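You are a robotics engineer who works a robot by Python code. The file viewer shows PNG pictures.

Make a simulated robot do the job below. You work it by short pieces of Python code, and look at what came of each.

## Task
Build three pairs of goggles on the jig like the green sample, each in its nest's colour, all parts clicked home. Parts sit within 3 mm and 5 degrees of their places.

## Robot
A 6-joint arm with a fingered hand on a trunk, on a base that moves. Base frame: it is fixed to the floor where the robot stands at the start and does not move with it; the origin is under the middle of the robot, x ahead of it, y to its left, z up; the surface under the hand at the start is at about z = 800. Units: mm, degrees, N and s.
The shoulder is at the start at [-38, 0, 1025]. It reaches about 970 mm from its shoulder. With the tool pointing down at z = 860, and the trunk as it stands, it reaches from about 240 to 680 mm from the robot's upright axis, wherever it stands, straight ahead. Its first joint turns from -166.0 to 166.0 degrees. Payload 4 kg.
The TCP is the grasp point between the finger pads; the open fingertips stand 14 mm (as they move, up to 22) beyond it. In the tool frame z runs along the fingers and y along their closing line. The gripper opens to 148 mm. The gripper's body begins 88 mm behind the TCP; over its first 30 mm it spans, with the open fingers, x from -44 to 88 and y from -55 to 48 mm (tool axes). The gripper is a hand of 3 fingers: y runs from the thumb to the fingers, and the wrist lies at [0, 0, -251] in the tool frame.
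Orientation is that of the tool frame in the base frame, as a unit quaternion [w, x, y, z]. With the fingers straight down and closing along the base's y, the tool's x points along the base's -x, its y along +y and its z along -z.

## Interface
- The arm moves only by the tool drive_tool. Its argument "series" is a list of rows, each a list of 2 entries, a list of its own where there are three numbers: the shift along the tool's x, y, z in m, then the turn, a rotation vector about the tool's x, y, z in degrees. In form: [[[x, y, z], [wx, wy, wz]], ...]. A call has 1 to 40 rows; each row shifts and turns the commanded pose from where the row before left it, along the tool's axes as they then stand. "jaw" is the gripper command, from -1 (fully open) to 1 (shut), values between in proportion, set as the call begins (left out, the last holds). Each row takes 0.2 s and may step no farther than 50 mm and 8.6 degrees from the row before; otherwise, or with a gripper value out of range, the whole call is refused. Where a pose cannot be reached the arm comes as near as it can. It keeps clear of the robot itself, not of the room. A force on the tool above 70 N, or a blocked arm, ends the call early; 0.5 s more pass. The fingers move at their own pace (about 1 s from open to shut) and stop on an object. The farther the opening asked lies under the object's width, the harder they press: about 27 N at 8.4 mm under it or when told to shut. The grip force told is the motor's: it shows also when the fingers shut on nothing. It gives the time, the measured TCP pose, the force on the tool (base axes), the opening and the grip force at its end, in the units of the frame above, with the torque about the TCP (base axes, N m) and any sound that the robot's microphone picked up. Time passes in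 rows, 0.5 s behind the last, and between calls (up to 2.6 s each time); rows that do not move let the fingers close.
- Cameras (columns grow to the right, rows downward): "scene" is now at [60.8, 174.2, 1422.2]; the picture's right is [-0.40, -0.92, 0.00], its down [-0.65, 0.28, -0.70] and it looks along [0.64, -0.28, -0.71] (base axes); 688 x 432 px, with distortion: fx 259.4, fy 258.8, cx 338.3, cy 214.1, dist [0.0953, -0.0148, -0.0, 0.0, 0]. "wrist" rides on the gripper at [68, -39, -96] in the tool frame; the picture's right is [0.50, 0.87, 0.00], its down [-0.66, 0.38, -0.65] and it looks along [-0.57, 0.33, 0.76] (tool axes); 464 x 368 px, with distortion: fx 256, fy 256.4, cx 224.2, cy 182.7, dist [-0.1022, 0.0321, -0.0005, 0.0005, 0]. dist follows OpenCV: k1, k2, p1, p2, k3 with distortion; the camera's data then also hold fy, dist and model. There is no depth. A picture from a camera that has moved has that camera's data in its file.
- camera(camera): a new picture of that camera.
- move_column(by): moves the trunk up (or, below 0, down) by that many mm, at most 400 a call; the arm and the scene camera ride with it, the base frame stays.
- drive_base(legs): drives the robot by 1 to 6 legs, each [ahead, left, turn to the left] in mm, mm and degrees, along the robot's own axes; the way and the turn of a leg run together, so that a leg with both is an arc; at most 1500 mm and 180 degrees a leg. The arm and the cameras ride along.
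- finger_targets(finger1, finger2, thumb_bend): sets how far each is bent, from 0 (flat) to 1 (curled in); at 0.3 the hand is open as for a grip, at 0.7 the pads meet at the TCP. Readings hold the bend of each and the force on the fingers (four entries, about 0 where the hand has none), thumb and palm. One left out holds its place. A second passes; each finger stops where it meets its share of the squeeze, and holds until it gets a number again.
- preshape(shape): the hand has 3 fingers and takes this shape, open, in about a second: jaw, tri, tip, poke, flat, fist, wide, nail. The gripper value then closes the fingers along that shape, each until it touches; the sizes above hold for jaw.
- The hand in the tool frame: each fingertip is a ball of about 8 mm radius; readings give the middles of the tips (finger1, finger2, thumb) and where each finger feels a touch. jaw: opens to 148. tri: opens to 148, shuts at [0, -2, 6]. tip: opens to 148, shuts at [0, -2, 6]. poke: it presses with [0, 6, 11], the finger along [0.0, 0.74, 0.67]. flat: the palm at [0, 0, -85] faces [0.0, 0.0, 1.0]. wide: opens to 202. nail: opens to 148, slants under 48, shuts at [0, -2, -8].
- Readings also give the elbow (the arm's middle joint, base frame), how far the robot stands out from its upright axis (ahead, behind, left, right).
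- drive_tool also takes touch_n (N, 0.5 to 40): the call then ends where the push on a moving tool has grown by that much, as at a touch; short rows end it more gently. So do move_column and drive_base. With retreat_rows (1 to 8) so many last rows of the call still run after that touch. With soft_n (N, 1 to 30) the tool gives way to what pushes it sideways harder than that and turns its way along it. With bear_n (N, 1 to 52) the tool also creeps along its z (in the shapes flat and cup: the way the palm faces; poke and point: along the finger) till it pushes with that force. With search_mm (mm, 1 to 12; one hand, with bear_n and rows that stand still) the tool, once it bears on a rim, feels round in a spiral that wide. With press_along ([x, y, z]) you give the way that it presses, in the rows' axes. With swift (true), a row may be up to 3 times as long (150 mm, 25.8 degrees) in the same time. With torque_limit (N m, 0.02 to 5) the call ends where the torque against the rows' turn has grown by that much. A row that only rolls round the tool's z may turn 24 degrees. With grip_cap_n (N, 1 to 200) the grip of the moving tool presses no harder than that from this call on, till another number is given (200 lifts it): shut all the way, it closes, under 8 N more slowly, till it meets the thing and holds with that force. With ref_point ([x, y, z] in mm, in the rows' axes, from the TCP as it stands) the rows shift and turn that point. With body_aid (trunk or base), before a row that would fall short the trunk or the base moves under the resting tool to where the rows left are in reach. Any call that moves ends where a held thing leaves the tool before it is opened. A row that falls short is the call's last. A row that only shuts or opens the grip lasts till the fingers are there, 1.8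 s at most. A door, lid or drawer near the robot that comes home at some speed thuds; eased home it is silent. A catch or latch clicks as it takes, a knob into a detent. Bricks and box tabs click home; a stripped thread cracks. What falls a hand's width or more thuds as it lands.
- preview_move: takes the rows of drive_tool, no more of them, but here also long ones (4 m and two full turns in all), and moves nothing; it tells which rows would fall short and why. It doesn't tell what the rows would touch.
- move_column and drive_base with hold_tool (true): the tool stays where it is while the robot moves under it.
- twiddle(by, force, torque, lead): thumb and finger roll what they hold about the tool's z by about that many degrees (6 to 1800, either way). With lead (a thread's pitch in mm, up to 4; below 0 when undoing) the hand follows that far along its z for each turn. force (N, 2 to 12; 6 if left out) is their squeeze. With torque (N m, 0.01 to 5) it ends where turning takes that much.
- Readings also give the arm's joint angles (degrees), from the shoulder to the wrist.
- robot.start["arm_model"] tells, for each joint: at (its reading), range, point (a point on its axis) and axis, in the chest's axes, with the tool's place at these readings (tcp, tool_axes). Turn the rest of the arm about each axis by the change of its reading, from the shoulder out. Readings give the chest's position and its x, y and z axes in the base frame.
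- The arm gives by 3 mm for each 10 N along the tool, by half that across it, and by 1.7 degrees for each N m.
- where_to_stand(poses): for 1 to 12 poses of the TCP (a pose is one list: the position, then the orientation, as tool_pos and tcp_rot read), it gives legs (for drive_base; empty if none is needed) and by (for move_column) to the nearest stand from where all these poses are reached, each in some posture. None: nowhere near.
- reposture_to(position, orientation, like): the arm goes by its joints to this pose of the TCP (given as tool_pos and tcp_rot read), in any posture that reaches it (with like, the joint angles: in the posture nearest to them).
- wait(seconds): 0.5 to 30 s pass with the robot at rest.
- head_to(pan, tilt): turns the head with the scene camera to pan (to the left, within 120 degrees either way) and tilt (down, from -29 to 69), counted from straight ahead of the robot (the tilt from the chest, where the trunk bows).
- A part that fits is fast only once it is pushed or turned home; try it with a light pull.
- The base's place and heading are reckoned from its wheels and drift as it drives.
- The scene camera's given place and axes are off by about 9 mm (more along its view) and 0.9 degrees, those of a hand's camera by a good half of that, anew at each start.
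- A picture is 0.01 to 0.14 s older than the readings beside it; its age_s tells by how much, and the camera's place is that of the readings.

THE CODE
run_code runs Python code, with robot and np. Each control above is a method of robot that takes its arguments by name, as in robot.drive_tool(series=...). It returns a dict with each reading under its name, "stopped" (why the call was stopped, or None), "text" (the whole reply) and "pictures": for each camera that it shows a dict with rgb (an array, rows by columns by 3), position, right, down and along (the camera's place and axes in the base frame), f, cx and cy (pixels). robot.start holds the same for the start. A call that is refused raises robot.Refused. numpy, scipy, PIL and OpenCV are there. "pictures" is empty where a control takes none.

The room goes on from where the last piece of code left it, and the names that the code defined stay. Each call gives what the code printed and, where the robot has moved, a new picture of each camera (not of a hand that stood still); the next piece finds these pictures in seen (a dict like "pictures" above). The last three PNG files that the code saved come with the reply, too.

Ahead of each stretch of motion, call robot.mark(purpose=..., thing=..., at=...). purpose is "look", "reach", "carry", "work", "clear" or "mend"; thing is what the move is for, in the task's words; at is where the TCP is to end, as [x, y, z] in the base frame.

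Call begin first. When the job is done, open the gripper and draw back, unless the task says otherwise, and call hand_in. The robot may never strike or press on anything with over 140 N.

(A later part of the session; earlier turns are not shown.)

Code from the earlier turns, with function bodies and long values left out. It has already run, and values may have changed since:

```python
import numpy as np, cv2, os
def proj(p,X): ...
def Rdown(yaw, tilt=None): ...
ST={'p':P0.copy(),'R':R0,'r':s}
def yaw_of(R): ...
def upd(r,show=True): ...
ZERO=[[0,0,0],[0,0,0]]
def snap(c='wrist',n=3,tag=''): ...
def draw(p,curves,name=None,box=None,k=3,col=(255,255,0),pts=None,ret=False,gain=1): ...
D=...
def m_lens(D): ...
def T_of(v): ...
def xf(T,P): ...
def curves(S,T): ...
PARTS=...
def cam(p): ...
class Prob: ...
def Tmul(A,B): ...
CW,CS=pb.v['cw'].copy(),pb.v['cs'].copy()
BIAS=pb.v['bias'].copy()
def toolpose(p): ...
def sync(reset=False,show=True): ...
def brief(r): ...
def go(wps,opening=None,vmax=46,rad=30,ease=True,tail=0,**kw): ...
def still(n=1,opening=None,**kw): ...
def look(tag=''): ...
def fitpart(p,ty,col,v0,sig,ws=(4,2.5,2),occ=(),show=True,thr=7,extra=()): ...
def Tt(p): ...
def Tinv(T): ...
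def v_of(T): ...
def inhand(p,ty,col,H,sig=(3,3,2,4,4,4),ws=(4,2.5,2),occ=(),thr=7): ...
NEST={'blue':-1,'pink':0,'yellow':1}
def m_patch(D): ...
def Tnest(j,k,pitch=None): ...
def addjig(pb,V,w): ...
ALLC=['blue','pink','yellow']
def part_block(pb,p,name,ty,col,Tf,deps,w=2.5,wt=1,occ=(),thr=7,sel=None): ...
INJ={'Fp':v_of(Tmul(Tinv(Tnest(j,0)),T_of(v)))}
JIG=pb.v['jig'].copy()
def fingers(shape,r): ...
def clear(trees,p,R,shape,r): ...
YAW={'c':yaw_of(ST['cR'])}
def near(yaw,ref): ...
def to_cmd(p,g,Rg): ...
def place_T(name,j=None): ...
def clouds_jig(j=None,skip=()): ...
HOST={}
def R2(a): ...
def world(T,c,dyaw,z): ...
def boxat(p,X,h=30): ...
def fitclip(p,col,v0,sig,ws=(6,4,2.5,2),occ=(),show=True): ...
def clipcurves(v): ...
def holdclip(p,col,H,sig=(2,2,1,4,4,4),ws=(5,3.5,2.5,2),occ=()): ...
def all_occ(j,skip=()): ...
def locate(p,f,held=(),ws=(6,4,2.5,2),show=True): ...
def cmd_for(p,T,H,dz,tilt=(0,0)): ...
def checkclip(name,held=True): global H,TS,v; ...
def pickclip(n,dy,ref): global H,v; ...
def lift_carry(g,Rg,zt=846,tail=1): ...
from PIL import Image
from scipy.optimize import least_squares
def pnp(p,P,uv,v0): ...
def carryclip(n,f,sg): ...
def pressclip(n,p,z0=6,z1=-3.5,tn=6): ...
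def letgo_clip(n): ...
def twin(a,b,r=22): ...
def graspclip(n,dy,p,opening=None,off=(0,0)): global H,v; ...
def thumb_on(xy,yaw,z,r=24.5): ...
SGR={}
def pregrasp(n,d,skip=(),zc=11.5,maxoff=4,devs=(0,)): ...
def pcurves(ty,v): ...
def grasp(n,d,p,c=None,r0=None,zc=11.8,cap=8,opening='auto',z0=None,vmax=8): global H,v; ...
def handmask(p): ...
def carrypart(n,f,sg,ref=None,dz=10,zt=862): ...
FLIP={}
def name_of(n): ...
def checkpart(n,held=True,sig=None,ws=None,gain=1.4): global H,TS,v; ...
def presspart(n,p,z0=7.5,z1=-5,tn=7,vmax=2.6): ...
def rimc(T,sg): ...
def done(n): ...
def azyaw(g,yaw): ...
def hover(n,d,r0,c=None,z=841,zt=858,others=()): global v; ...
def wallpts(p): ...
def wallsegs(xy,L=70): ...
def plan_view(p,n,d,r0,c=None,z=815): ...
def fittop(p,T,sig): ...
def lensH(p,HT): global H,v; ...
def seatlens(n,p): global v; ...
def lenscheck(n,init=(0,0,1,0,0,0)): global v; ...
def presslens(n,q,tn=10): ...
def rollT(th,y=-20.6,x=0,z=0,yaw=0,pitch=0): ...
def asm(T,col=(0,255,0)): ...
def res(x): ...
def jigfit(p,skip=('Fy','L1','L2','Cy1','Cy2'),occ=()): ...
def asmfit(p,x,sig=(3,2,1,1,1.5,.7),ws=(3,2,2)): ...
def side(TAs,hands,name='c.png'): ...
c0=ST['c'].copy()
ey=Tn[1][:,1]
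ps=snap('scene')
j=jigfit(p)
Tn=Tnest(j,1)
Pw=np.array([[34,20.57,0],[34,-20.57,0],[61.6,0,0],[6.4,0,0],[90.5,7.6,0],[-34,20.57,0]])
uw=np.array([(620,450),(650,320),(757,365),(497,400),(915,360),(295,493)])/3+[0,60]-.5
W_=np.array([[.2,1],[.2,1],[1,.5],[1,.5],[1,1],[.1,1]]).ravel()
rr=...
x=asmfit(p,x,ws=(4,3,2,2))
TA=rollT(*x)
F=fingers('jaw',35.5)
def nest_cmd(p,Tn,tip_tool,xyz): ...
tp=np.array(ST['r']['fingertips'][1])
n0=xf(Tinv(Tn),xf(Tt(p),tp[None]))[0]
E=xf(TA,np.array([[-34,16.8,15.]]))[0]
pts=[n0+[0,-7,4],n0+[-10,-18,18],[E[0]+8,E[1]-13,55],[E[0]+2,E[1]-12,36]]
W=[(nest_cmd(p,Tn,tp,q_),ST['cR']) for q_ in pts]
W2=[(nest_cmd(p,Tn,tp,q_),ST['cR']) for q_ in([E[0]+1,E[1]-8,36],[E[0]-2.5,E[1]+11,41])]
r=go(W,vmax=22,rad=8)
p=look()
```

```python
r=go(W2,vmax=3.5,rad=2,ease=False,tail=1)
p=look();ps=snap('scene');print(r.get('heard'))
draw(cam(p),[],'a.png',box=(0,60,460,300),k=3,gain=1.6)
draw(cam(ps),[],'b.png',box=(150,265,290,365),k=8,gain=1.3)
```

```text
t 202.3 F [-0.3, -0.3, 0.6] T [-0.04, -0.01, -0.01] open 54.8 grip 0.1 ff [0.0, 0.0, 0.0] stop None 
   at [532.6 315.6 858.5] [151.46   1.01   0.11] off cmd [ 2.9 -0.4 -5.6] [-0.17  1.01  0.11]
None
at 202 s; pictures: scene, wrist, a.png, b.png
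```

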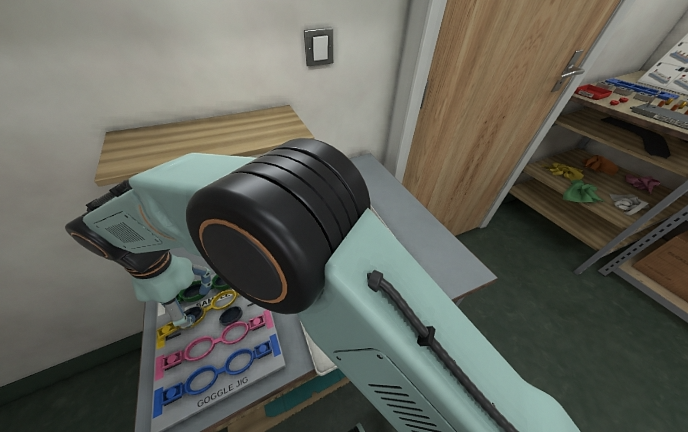

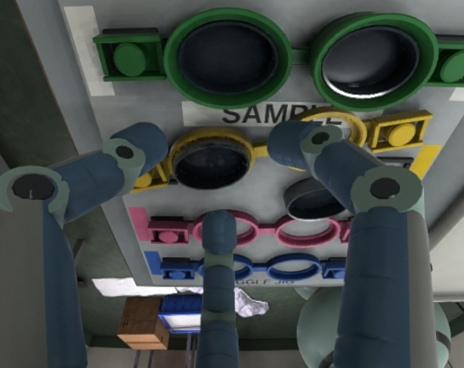

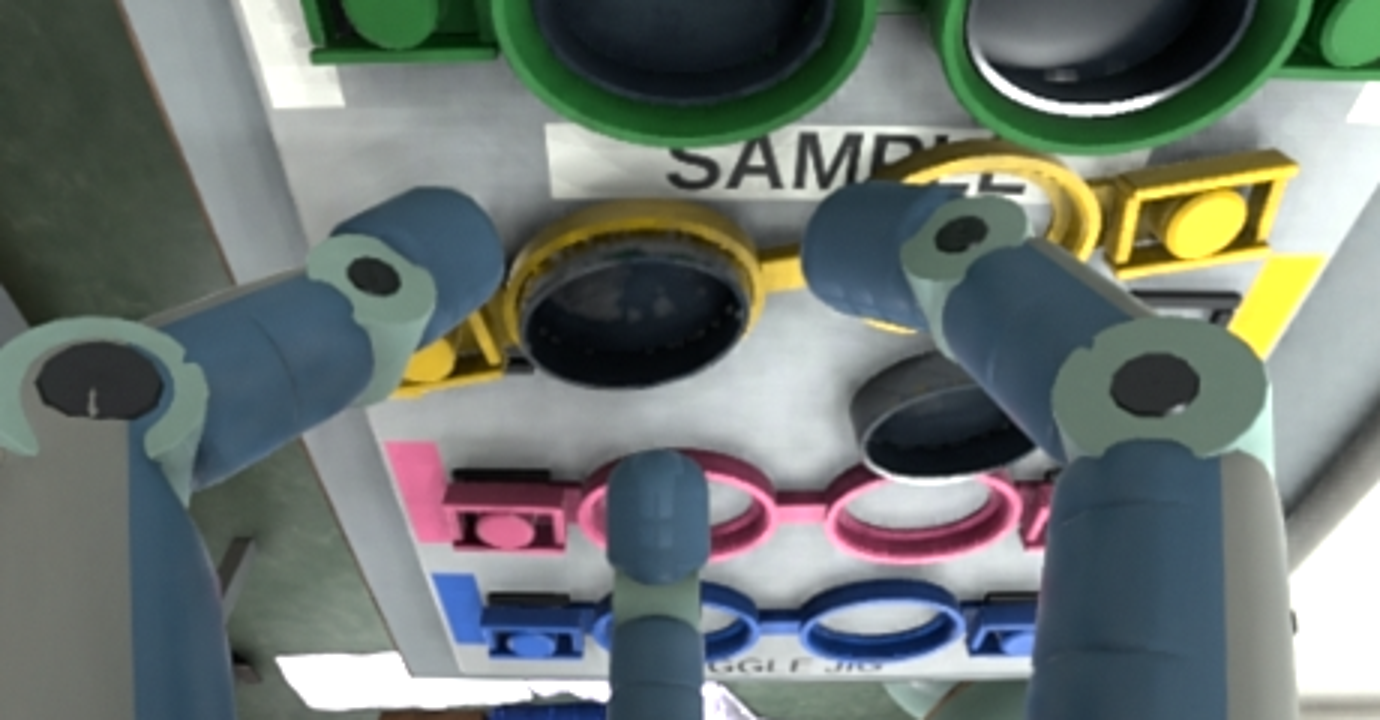

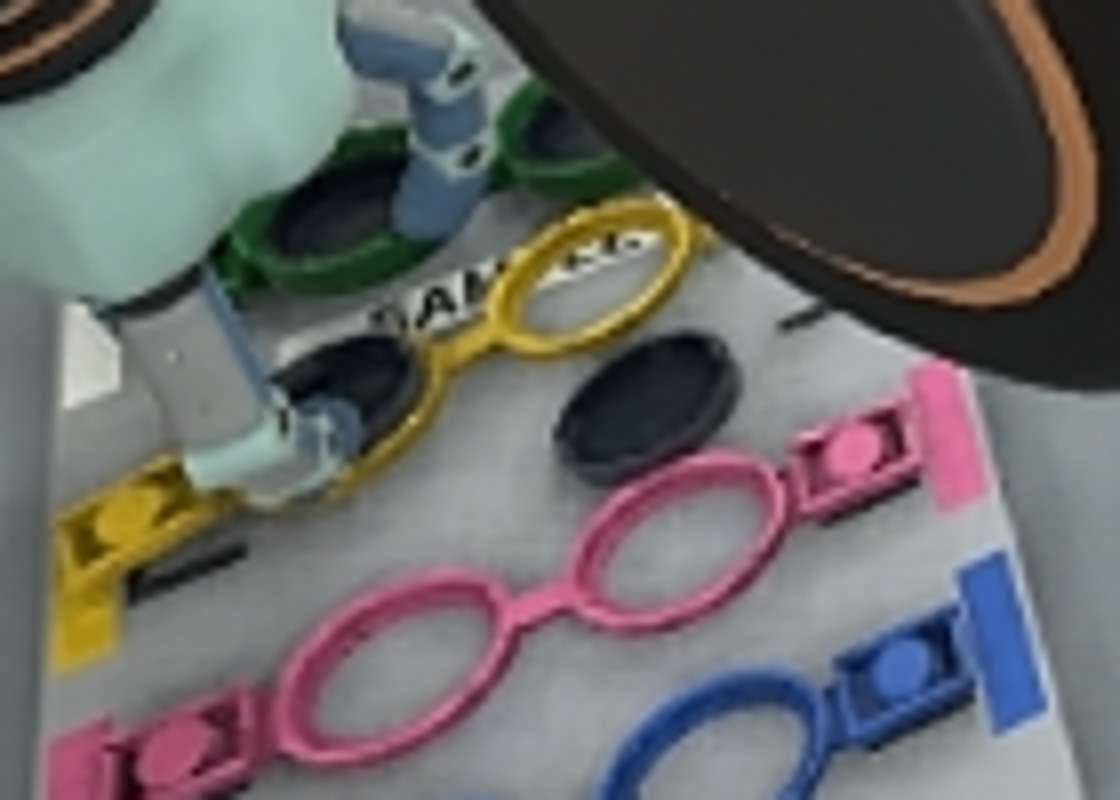

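```python
j=jigfit(p);Tn=Tnest(j,1)
x=asmfit(p,np.array([0,-0.5,-6.3,.5,12.3,0]),sig=(3,3,3,1,2,1),ws=(8,5,3,2,2));TA=rollT(*x)
TFy=Tmul(Tn,TA);print(v_of(TA))
vL=fitpart(p,'lens','dark',v_of(Tmul(Tn,T_of([33,-20,0,12])))[:4],[5,5,.5,10],ws=(10,6,4,2.5,2),extra=[ps]);print(v_of(Tmul(Tinv(Tn),T_of(vL))))
draw(cam(p),asm(TFy)+pcurves('lens',vL),'a.png',box=(100,80,460,260),k=4,gain=1.6)
draw(cam(ps),asm(TFy)+pcurves('lens',vL),'b.png',box=(150,265,290,365),k=8,gain=1.3)
INJ['Fy'][:4]=[v_of(TA)[0],v_of(TA)[1],0,v_of(TA)[3]];print(INJ.keys())
tr=clouds_jig(j)
for d in(0,60,120,180,-60,-120):
    for shape,z in(('jaw',17.8),('nail',8.3)):
        g,R=world(T_of(vL),SGR['lens',d][0],d,vL[2]+z);print(d,shape,round(yaw_of(R)),clear(tr,g,R,shape,30))
```

```text
jig [446.64 274.69 812.43 -88.79  -0.37  -0.08] 0.39 438
   roll, y, x, z, yaw, pitch [ 9.8  0.6 -7.1  2.9 11.8 -1. ] 0.47 29
[-11.35509275  20.48188332   6.40951919  11.81257142   9.83326315  -1.04260905]
   fit lens [486.03 242.02 811.14 -77.24] sd [0.25 0.18 0.21 1.24] rms 0.38 n 88
[ 33.4869419  -21.07499137  -1.09179475  11.55060109   0.37887727   0.00621777]
dict_keys(['Fp', 'Fb', 'Fy', 'Cp1', 'Cp2', 'Cy2', 'Cy1', 'Cb1', 'Cb2', 'L2'])
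0 jaw -77 [(-2.9, 'Fp', 2), (6.8, 'rails', 1), (8.7, 'Fy', 0)]
0 nail -77 [(0.1, 'Fp', 2), (5.4, 'L2', 0), (6.6, 'Cy2', 1)]
60 jaw -17 [(-5.2, 'Fy', 1), (-5.1, 'Fp', 0), (6.2, 'Cp1', 2)]
60 nail -17 [(-1.2, 'Fp', 0), (-1.1, 'Fy', 1), (4.7, 'Cp1', 2)]
120 jaw 43 [(-2.9, 'Fp', 0), (7.4, 'rails', 2), (8.7, 'Fy', 1)]
120 nail 43 [(0.1, 'Fp', 0), (5.4, 'L2', 1), (6.6, 'Cy2', 2)]
180 jaw 103 [(-5.2, 'Fy', 2), (-5.1, 'Fp', 1), (5.3, 'Cp1', 0)]
180 nail 103 [(-1.2, 'Fp', 1), (-1.1, 'Fy', 2), (4.7, 'Cp1', 0)]
-60 jaw -137 [(-5.2, 'Fy', 0), (-5.1, 'Fp', 2), (5.3, 'Cp1', 1)]
-60 nail -137 [(-1.2, 'Fp', 2), (-1.1, 'Fy', 0), (4.7, 'Cp1', 1)]
-120 jaw 163 [(-2.9, 'Fp', 1), (6.8, 'rails', 0), (8.7, 'Fy', 2)]
-120 nail 163 [(0.1, 'Fp', 1), (5.4, 'L2', 2), (6.6, 'Cy2', 0)]
at 202 s; pictures: a.png, b.png
```

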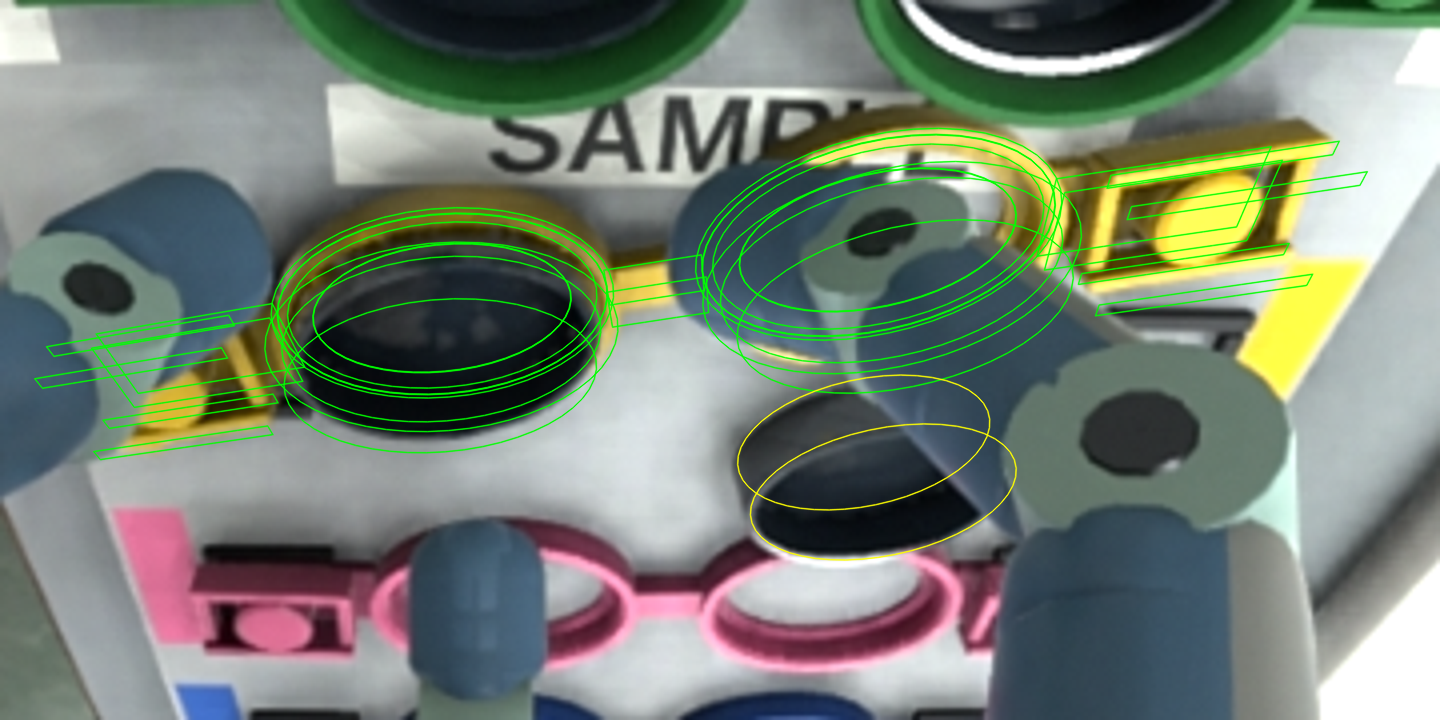

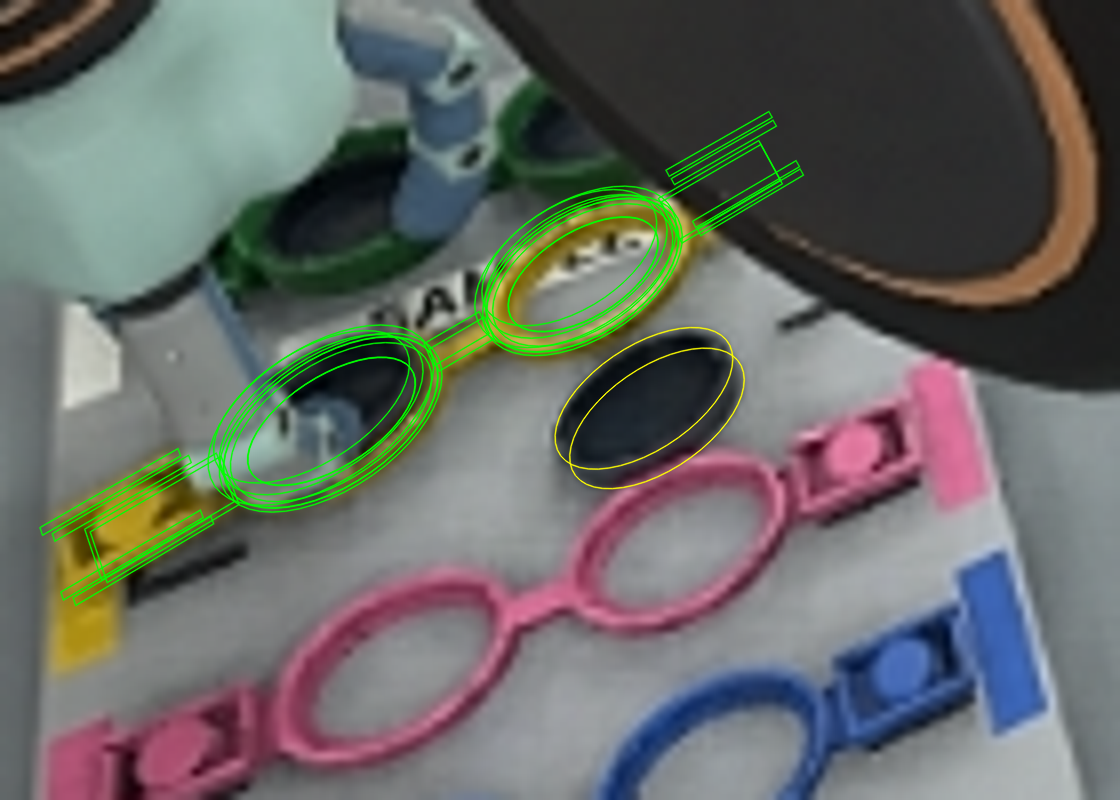

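```python
x=asmfit(p,np.array([0,0.,-6.8,.3,12,0]),sig=(.3,2,2,.3,1.5,.5),ws=(6,4,3,2,2));TA=rollT(*x);print(v_of(TA))
INJ['Fy'][:4]=[v_of(TA)[0],v_of(TA)[1],0,v_of(TA)[3]]
robot.mark(purpose='mend',thing='lens',at=[486,242,821])
r=robot.preshape(shape='nail');upd(r,False);brief(r);sync(True)
g,Rg=world(T_of(vL),SGR['lens',-120][0],-120,852);YAW['c']=near(yaw_of(Rg),-200)
r=go([(g+[5,10,5],Rg),(g,Rg)],opening=44,vmax=16,rad=10,tail=1);print(r['fingertips'])
p=look();occs=all_occ(jigfit(p,skip=('L1',)))
v=fitpart(p,'lens','dark',vL,[3,3,.7,4],ws=(6,4,2.5,2),occ=occs)
draw(cam(p),pcurves('lens',v),'a.png',box=(110,40,330,240),k=5,col=(0,255,0),gain=1.5)
```

```text
roll, y, x, z, yaw, pitch [ 0.1 -1.4 -6.   0.1 12.   0.2] 0.22 14
[-10.25786216  18.76422852   0.13175038  11.9963319    0.14302237   0.19645996]
t 203.2 F [1.1, 0.1, 0.8] T [0.03, -0.01, 0.0] open 140.7 grip 0.1 ff [0.0, 0.0, 0.0] stop None 
   at [532.5 315.5 858.6] [151.46   1.05   0.12] off cmd [0. 0. 0.] [0. 0. 0.]
t 205.4 F [-0.6, 0.7, 0.4] T [0.0, -0.03, 0.01] open 49.0 grip 0.0 ff [0.1, 0.1, 0.0] stop None 
   at [488.6 243.2 853.6] [162.46   0.02  -0.27] off cmd [-0.1  0.6  1.6] [-0.3   0.02 -0.27]
[[23.3, 14.4, -8.7], [-24.1, 14.2, -8.7], [0.1, -30.0, -4.8]]
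   jig [445.66 274.2  812.91 -88.76  -0.36   0.2 ] 0.44 400
   fit lens [484.51 242.53 810.99 -77.59] sd [0.21 0.12 0.38 0.79] rms 0.37 n 28
at 205 s; pictures: scene, wrist, a.png
```

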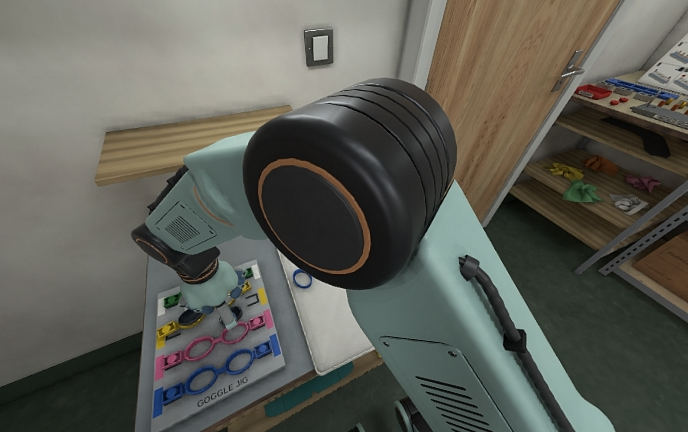

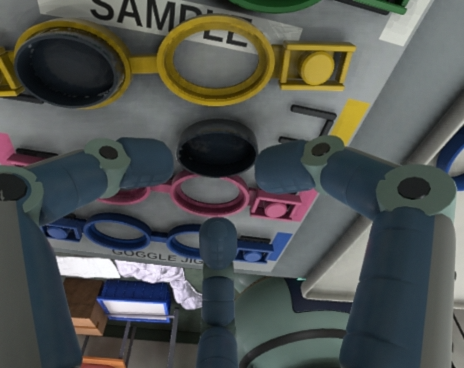

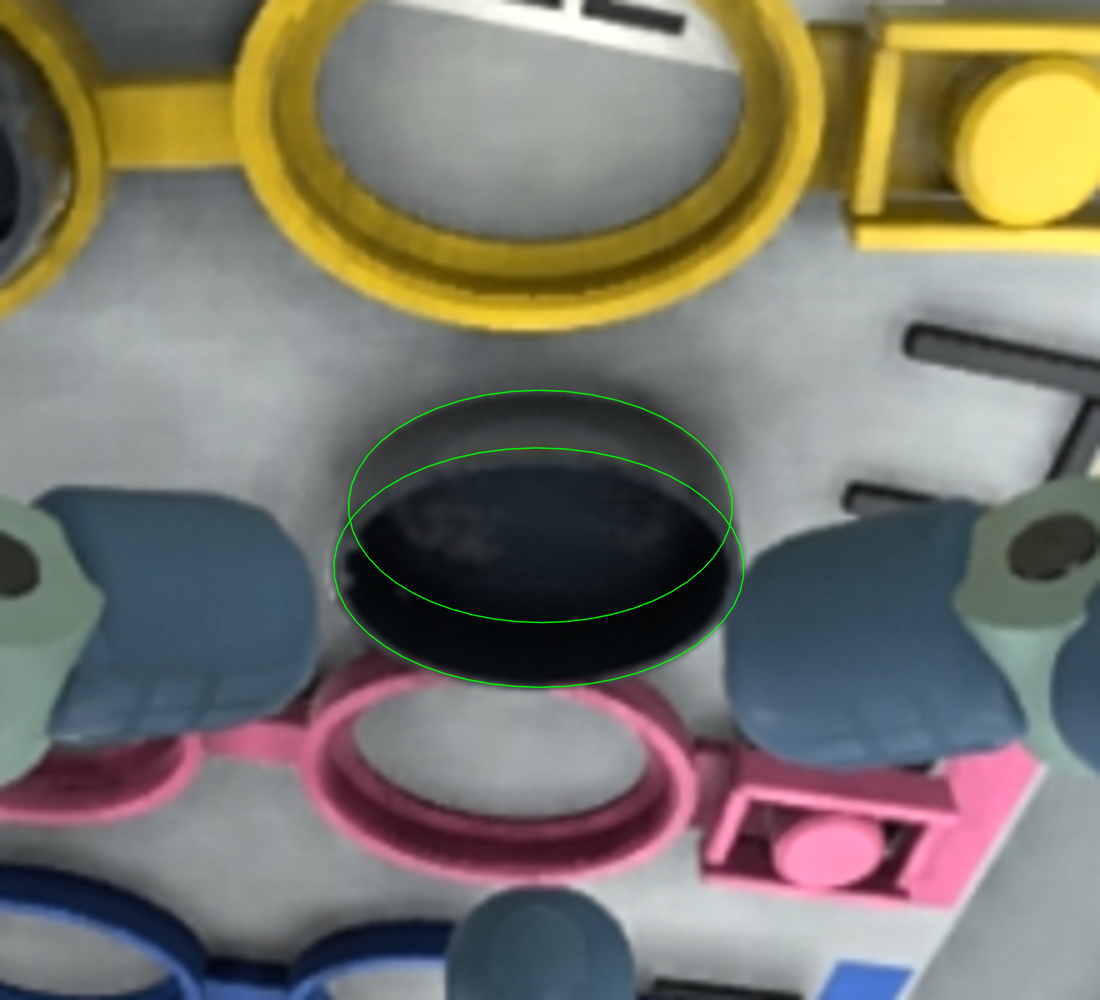

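```python
def tipsnow():
    t=robot.preview_move(series=[ZERO])['text'];import ast
    P=np.array(ast.literal_eval(t[t.index('[['):t.index(']]')+2]));return ST['R'].inv().apply(P-ST['p'])
print(tipsnow())
def jigfit(p,skip=(),occ=(),frames=('Fp','Fb','Fy'),loose=()):
    pb=Prob();pb.add('cw',CW,1e-6);pb.add('bias',BIAS,1e-6);pb.add('jig',np.r_[JIG[:4],0,0],[3,3,2,.5,.1,.1])
    for n in frames: pb.add(n,INJ[n][[0,1,3]],[3,3,2] if n in loose else [.3,.3,.15])
    def TF(v,n): return Tmul(Tnest(v['jig'],NEST[PARTS[n][1]]),T_of([v[n][0],v[n][1],0.2,v[n][2]]))
    for w in(8,6,4,2.5,2):
        for n in loose: INJ[n][[0,1,3]]=pb.v[n]
        jj=pb.v['jig'];pb.bl=[];p['occ']=list(occ)+all_occ(jj,skip);addjig(pb,[(p,ALLC,ALLC)],w)
        for n in frames: part_block(pb,p,n,'frame',PARTS[n][1],lambda v,n=n:TF(v,n),['jig',n],w=w,occ=list(occ)+all_occ(jj,list(skip)+list(frames))+[(m_patch(D),Tnest(jj,NEST[PARTS[n][1]]))])
        pb.solve(2,c=max(.5,w/3.5))
    for n in loose: INJ[n][[0,1,3]]=pb.v[n]
    print('   jig',pb.v['jig'].round(2),{n:pb.v[n].round(2).tolist() for n in frames},round(pb.rms,2),pb.n);return pb.v['jig'].copy()
j=jigfit(p,occ=[(m_lens(D),T_of(v))],loose=('Fy',))
v[2]=j[2];v=fitpart(p,'lens','dark',v,[3,3,.25,4],ws=(4,2.5,2))
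print(v_of(Tmul(Tinv(Tnest(j,1)),T_of(v))))
draw(cam(p),pcurves('lens',v)+asm(place_T('Fy',j),(255,0,0)),'a.png',box=(0,0,400,240),k=4,col=(0,255,0),gain=1.5)
g,R=world(T_of(v),SGR['lens',-120][0],-120,v[2]+8.7);print(clear(clouds_jig(j),g,R,'nail',30))
```

```text
[[ 22.45896147  13.85532405  -7.83166938]
 [-24.66844844  13.9355824   -7.859847  ]
 [ -0.7684135  -30.23504994  -4.02011144]]
   jig [446.37 274.92 813.33 -88.85   0.1    0.09] {'Fp': [0.49, -0.3, -0.1], 'Fb': [0.79, -0.3, -0.14], 'Fy': [-10.26, 19.36, 11.25]} 0.26 560
   fit lens [485.49 242.72 812.88 -77.98] sd [0.14 0.1  0.2  0.82] rms 0.33 n 40
[ 32.97886935 -21.30122318  -0.45981849  10.86957121  -0.1171036   -0.07271755]
[(1.3, 'Fp', 1), (4.3, 'L2', 2), (6.2, 'Cy2', 0)]
at 205 s; pictures: scene, wrist, a.png
```

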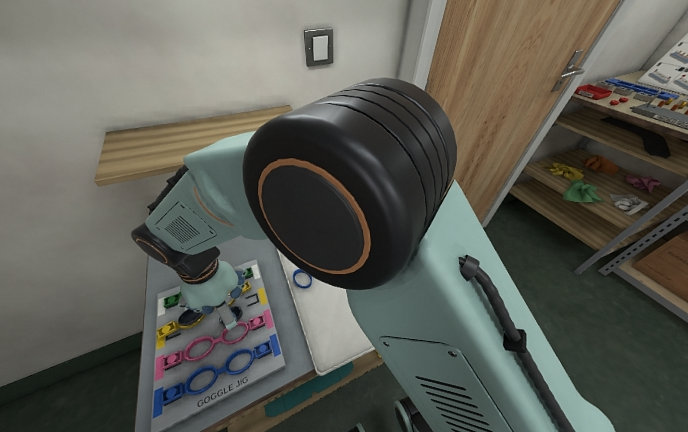

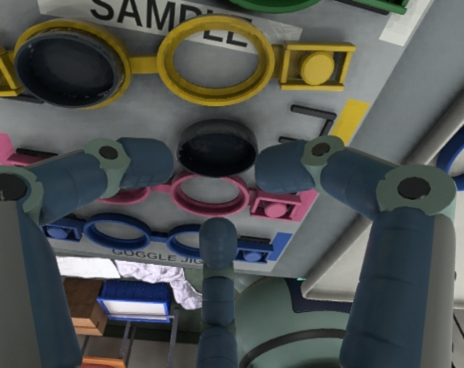

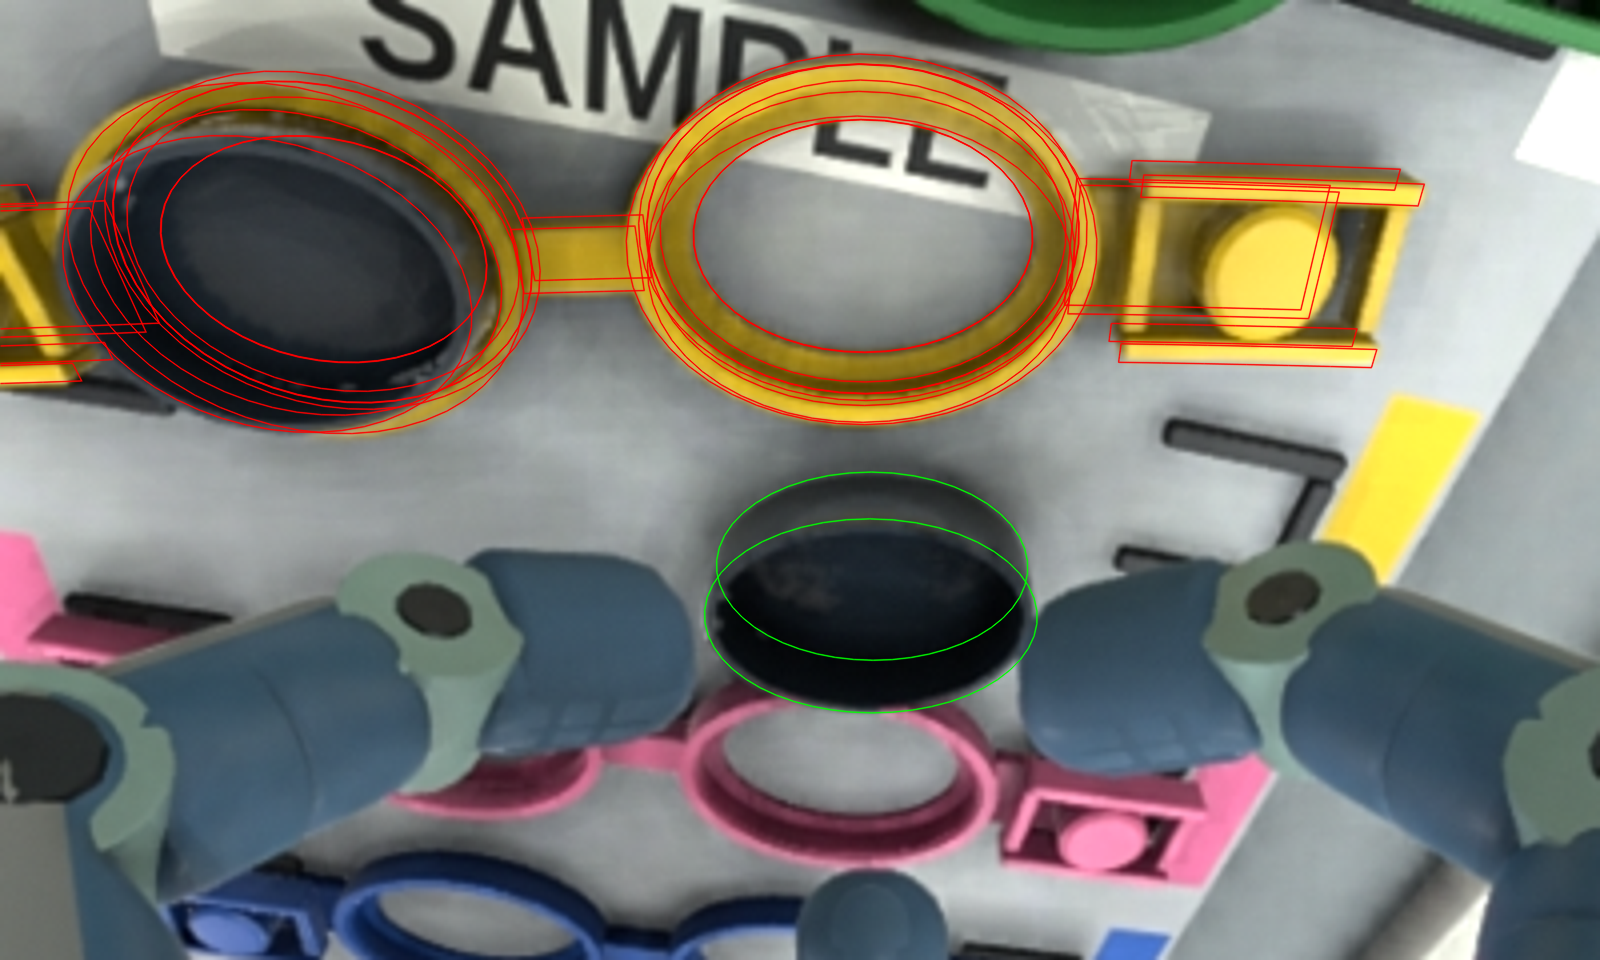

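```python
g,Rg=to_cmd(p,*world(T_of(v),SGR['lens',-120][0],-120,v[2]+20))
r=go([(g,Rg)],vmax=10,tail=1);print(r['fingertips'])
p=look();j=jigfit(p,occ=[(m_lens(D),T_of(v))],loose=('Fy',))
v[2]=j[2];v=fitpart(p,'lens','dark',v,[3,3,.25,4],ws=(4,2.5,2));print(Tmul(Tinv(Tt(p)),T_of(v))[0])
draw(cam(p),pcurves('lens',v),'a.png',box=(110,60,330,260),k=5,col=(0,255,0),gain=1.5)
```

```text
t 206.6 F [0.1, -1.4, -0.1] T [-0.01, -0.02, 0.0] open 42.9 grip 0.1 ff [0.0, 0.0, 0.0] stop None 
   at [488.5 242.7 832.6] [162.54  -0.11  -0.3 ] off cmd [ 0.2 -0.   1.3] [ 0.23 -0.11 -0.3 ]
[[25.9, 15.1, -8.6], [-25.3, 15.4, -7.9], [0.5, -29.5, -7.3]]
   jig [447.11 274.47 813.41 -88.64   0.13   0.06] {'Fp': [0.71, -0.13, -0.13], 'Fb': [0.73, -0.35, -0.22], 'Fy': [-9.97, 19.43, 11.34]} 0.27 539
   fit lens [486.32 242.61 813.   -76.01] sd [0.17 0.13 0.2  0.78] rms 0.42 n 27
[-2.02772936  0.6013392  19.64547264]
at 207 s; pictures: scene, wrist, a.png
```

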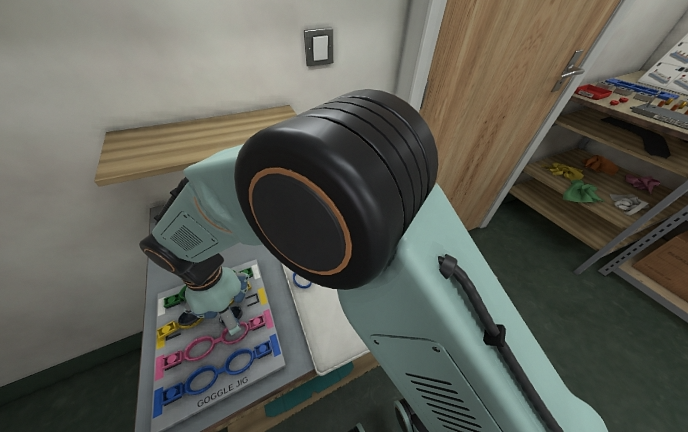

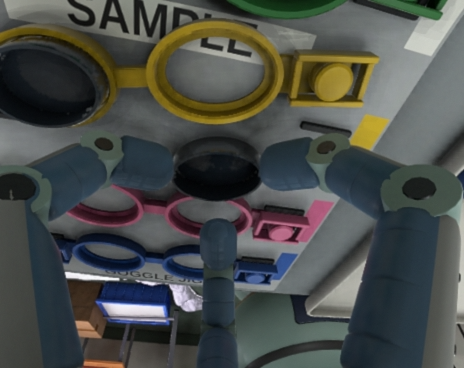

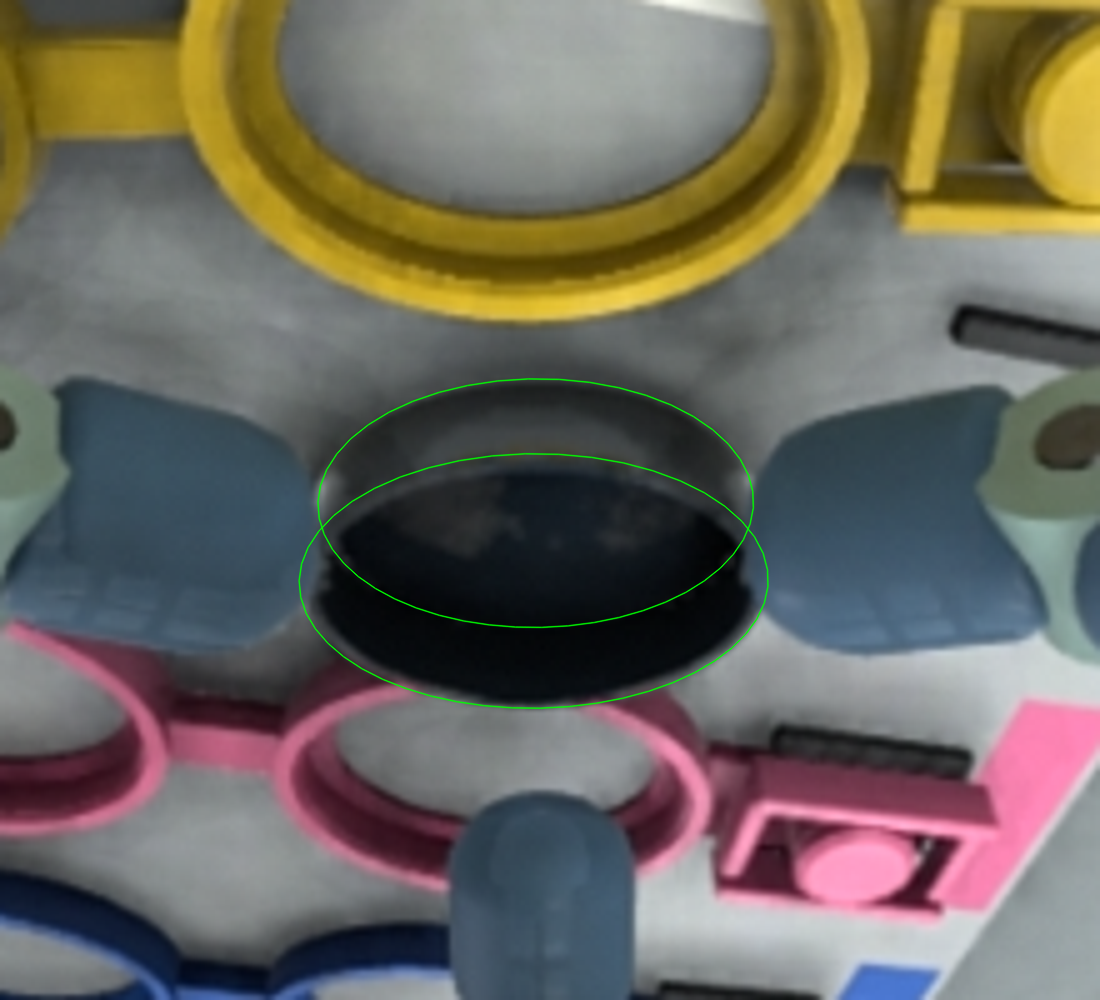

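```python
g,Rg=to_cmd(p,*world(T_of(v),SGR['lens',-120][0],-120,v[2]+8.8))
r=go([(g+[0,0,6],Rg),(g,Rg)],vmax=5,rad=2)
if max(r['finger forces'])<1.5:
    p=look();v=fitpart(p,'lens','dark',v,[2,2,.7,2],ws=(4,2.5,2));H=Tmul(Tinv(Tt(p)),T_of(v));print(H[0])
    r=still(2,opening=0,grip_cap_n=5);print(r['fingertips'])
    p=look();H,v=inhand(p,'lens','dark',Tmul(Tinv(Tt(p)),T_of(v)),(2,2,.3,4,.7,.7),ws=(5,3,2))
draw(cam(p),pcurves('lens',v),'a.png',box=(130,90,310,250),k=6,col=(0,255,0),gain=1.5)
```

```text
t 207.6 F [0.6, 0.3, 0.0] T [-0.02, -0.01, -0.02] open 42.9 grip 0.0 ff [0.0, 0.0, 0.0] stop None 
   at [488.6 243.8 820.2] [163.51   0.05  -0.24] off cmd [-0.2  0.5 -0.3] [-0.26  0.05 -0.24]
   fit lens [484.66 242.11 809.4  -77.57] sd [0.19 0.11 0.22 0.69] rms 0.67 n 37
[-3.28174834  2.66211205 10.81510734]
t 208.8 F [0.3, -0.2, -0.9] T [-0.02, -0.04, 0.01] open 35.0 grip 5.1 ff [3.2, 3.4, 2.1] stop None {'mean force': [-0.13, -0.23, 0.61], 'touch': [[16.3, 13.7, -0.8], [-16.8, 9.8, -3.7], [-5.1, -20.0, -1.4]]}
   at [488.5 243.7 820.2] [163.5    0.05  -0.24] off cmd [-0.3  0.4 -0.3] [-0.27  0.05 -0.24]
[[22.0, 11.7, -8.9], [-22.2, 11.5, -8.6], [-0.1, -25.4, -9.3]]
   fit lens [484.17 241.56 809.22 -72.08   0.67   0.37] sd [0.29 0.16 0.24 1.6  0.56 0.66] rms 0.23 n 21
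   in hand [-3.52  3.21 10.99] angles [124.42   0.69   0.62]
at 209 s; pictures: scene, wrist, a.png
```

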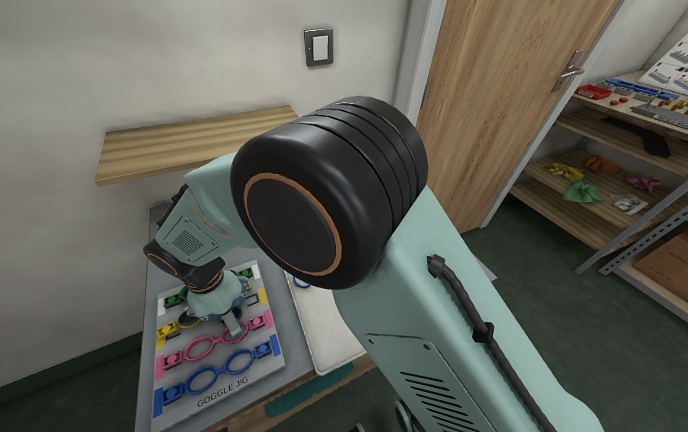

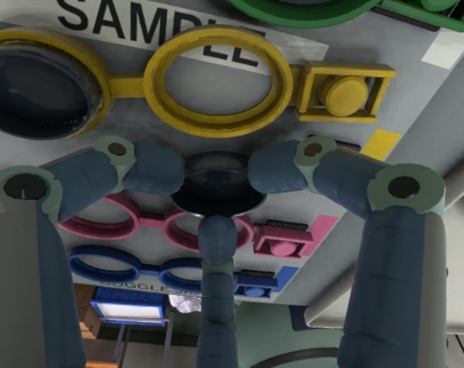

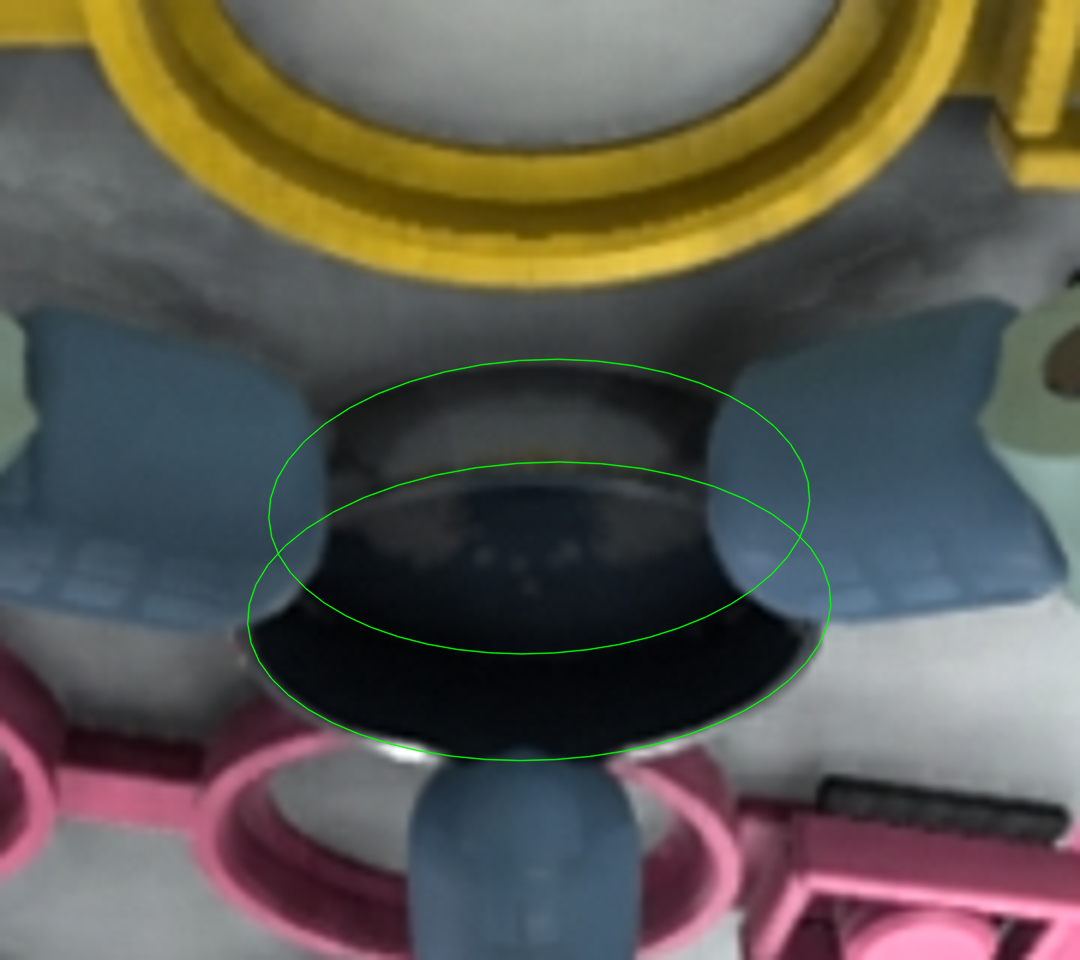

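```python
j=jigfit(p,occ=[(m_lens(D),T_of(v))],loose=('Fy',))
v0=np.r_[486.3,242.8,j[2]-.3,-75];v=fitpart(p,'lens','dark',v0,[3,3,.1,4],ws=(4,2.5,2));H=Tmul(Tinv(Tt(p)),T_of(v));print(H[0],v_of((H[0],Rdown(0).as_matrix()@H[1]))[3:])
HT=H;p0=p
a=draw(cam(p),pcurves('lens',v),box=(150,120,290,240),k=6,col=(0,255,0),gain=1.8,ret=True)
HOST['L1']=('Fp',1);FLIP['L1']=0
g,Rg=cmd_for(p,Tmul(place_T('Fp',j),T_of([34,0,1.6,0])),H,11)
robot.mark(purpose='carry',thing='lens',at=list(g-[0,0,11]))
c0=ST['c'].copy();print(g-c0,yaw_of(Rg))
r=go([(c0+[0,0,4],ST['cR']),(c0+[0,0,12.5],ST['cR']),(g,Rg)],vmax=9,rad=5,tail=1);YAW['c']=near(yaw_of(Rg),-200)
p=look();b=draw(cam(p),curves(m_lens(D),Tmul(Tt(p),H)),box=(150,120,290,240),k=6,col=(0,255,0),gain=1.8,ret=True)
Image.fromarray(np.hstack([a,b])).save('a.png')
```

```text
jig [446.8  274.86 811.92 -88.61   0.29   0.14] {'Fp': [0.83, 0.19, -0.27], 'Fb': [0.68, -0.01, -0.24], 'Fy': [-9.75, 19.52, 11.31]} 0.28 478
   fit lens [487.19 241.84 811.61 -69.86] sd [0.17 0.19 0.1  1.39] rms 0.17 n 18
[-0.70509515  2.10204492  8.60321026] [126.63625125   0.0345482    0.24797091]
[-39.1362385   -1.02332321  12.84100209] 145.04704743453536
t 210.9 F [0.9, -0.1, 0.3] T [0.01, 0.0, -0.03] open 35.0 grip 5.0 ff [3.0, 3.3, 1.9] stop None {'touch': [[16.1, 13.4, -1.1], [-16.6, 10.4, -3.7], [-5.4, -19.6, -1.9]]}
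   at [448.9 243.1 833.3] [144.93   0.13  -0.1 ] off cmd [-0.7  0.8 -0. ] [-0.12 -0.16 -0.25]
at 211 s; pictures: scene, wrist, a.png
```

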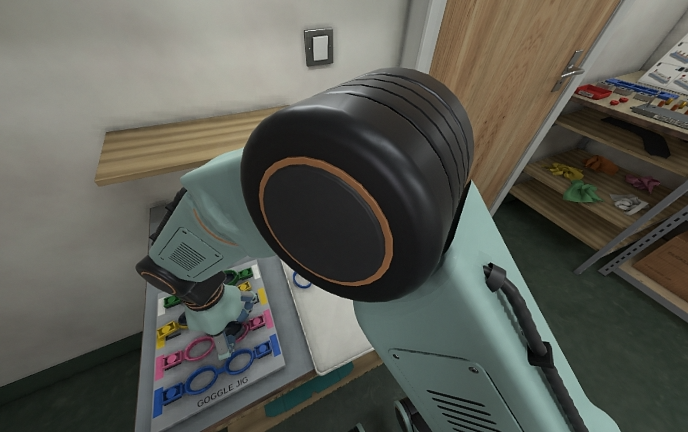

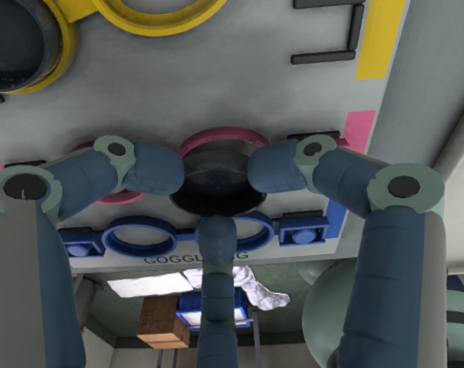

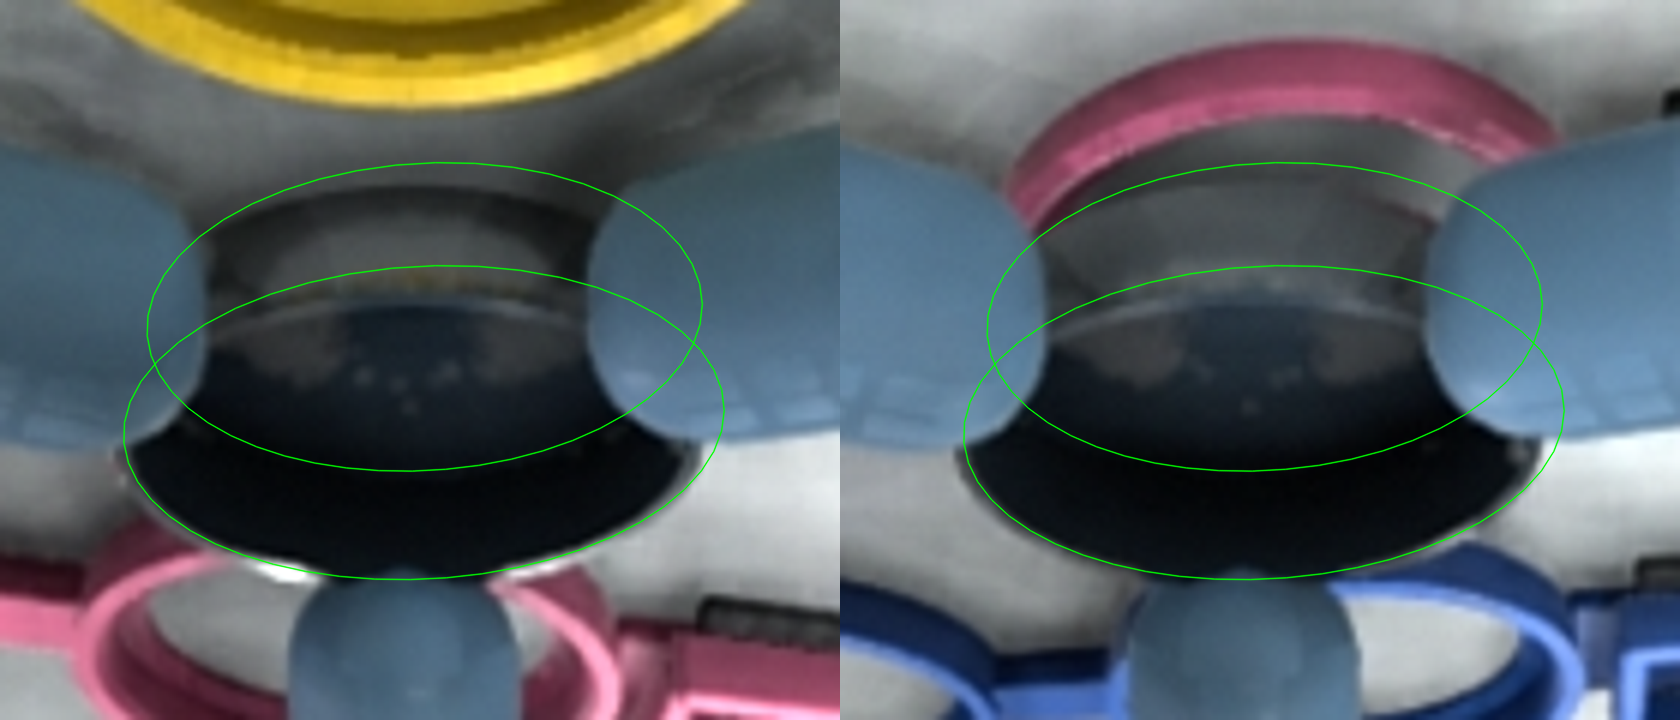

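```python
p=snap('wrist',6);p['hand']=handmask(p);p['q'],p['qR']=toolpose(p)
im=np.clip((p['rgb'][135:225,160:280]/255.)**.6*255*1.5-50,0,255).astype(np.uint8)
im=np.array(Image.fromarray(im).resize((1440,1080),Image.BICUBIC))
for x_ in range(160,280,10): cv2.putText(im,str(x_),((x_-160)*12,12),0,.45,(255,0,0));cv2.line(im,((x_-160)*12,0),((x_-160)*12,20),(255,0,0))
for y_ in range(140,225,10): cv2.putText(im,str(y_),(0,(y_-135)*12),0,.45,(255,0,0));cv2.line(im,(0,(y_-135)*12),(30,(y_-135)*12),(255,0,0))
Image.fromarray(im).save('a.png')
```

```text
at 211 s; pictures: a.png
```

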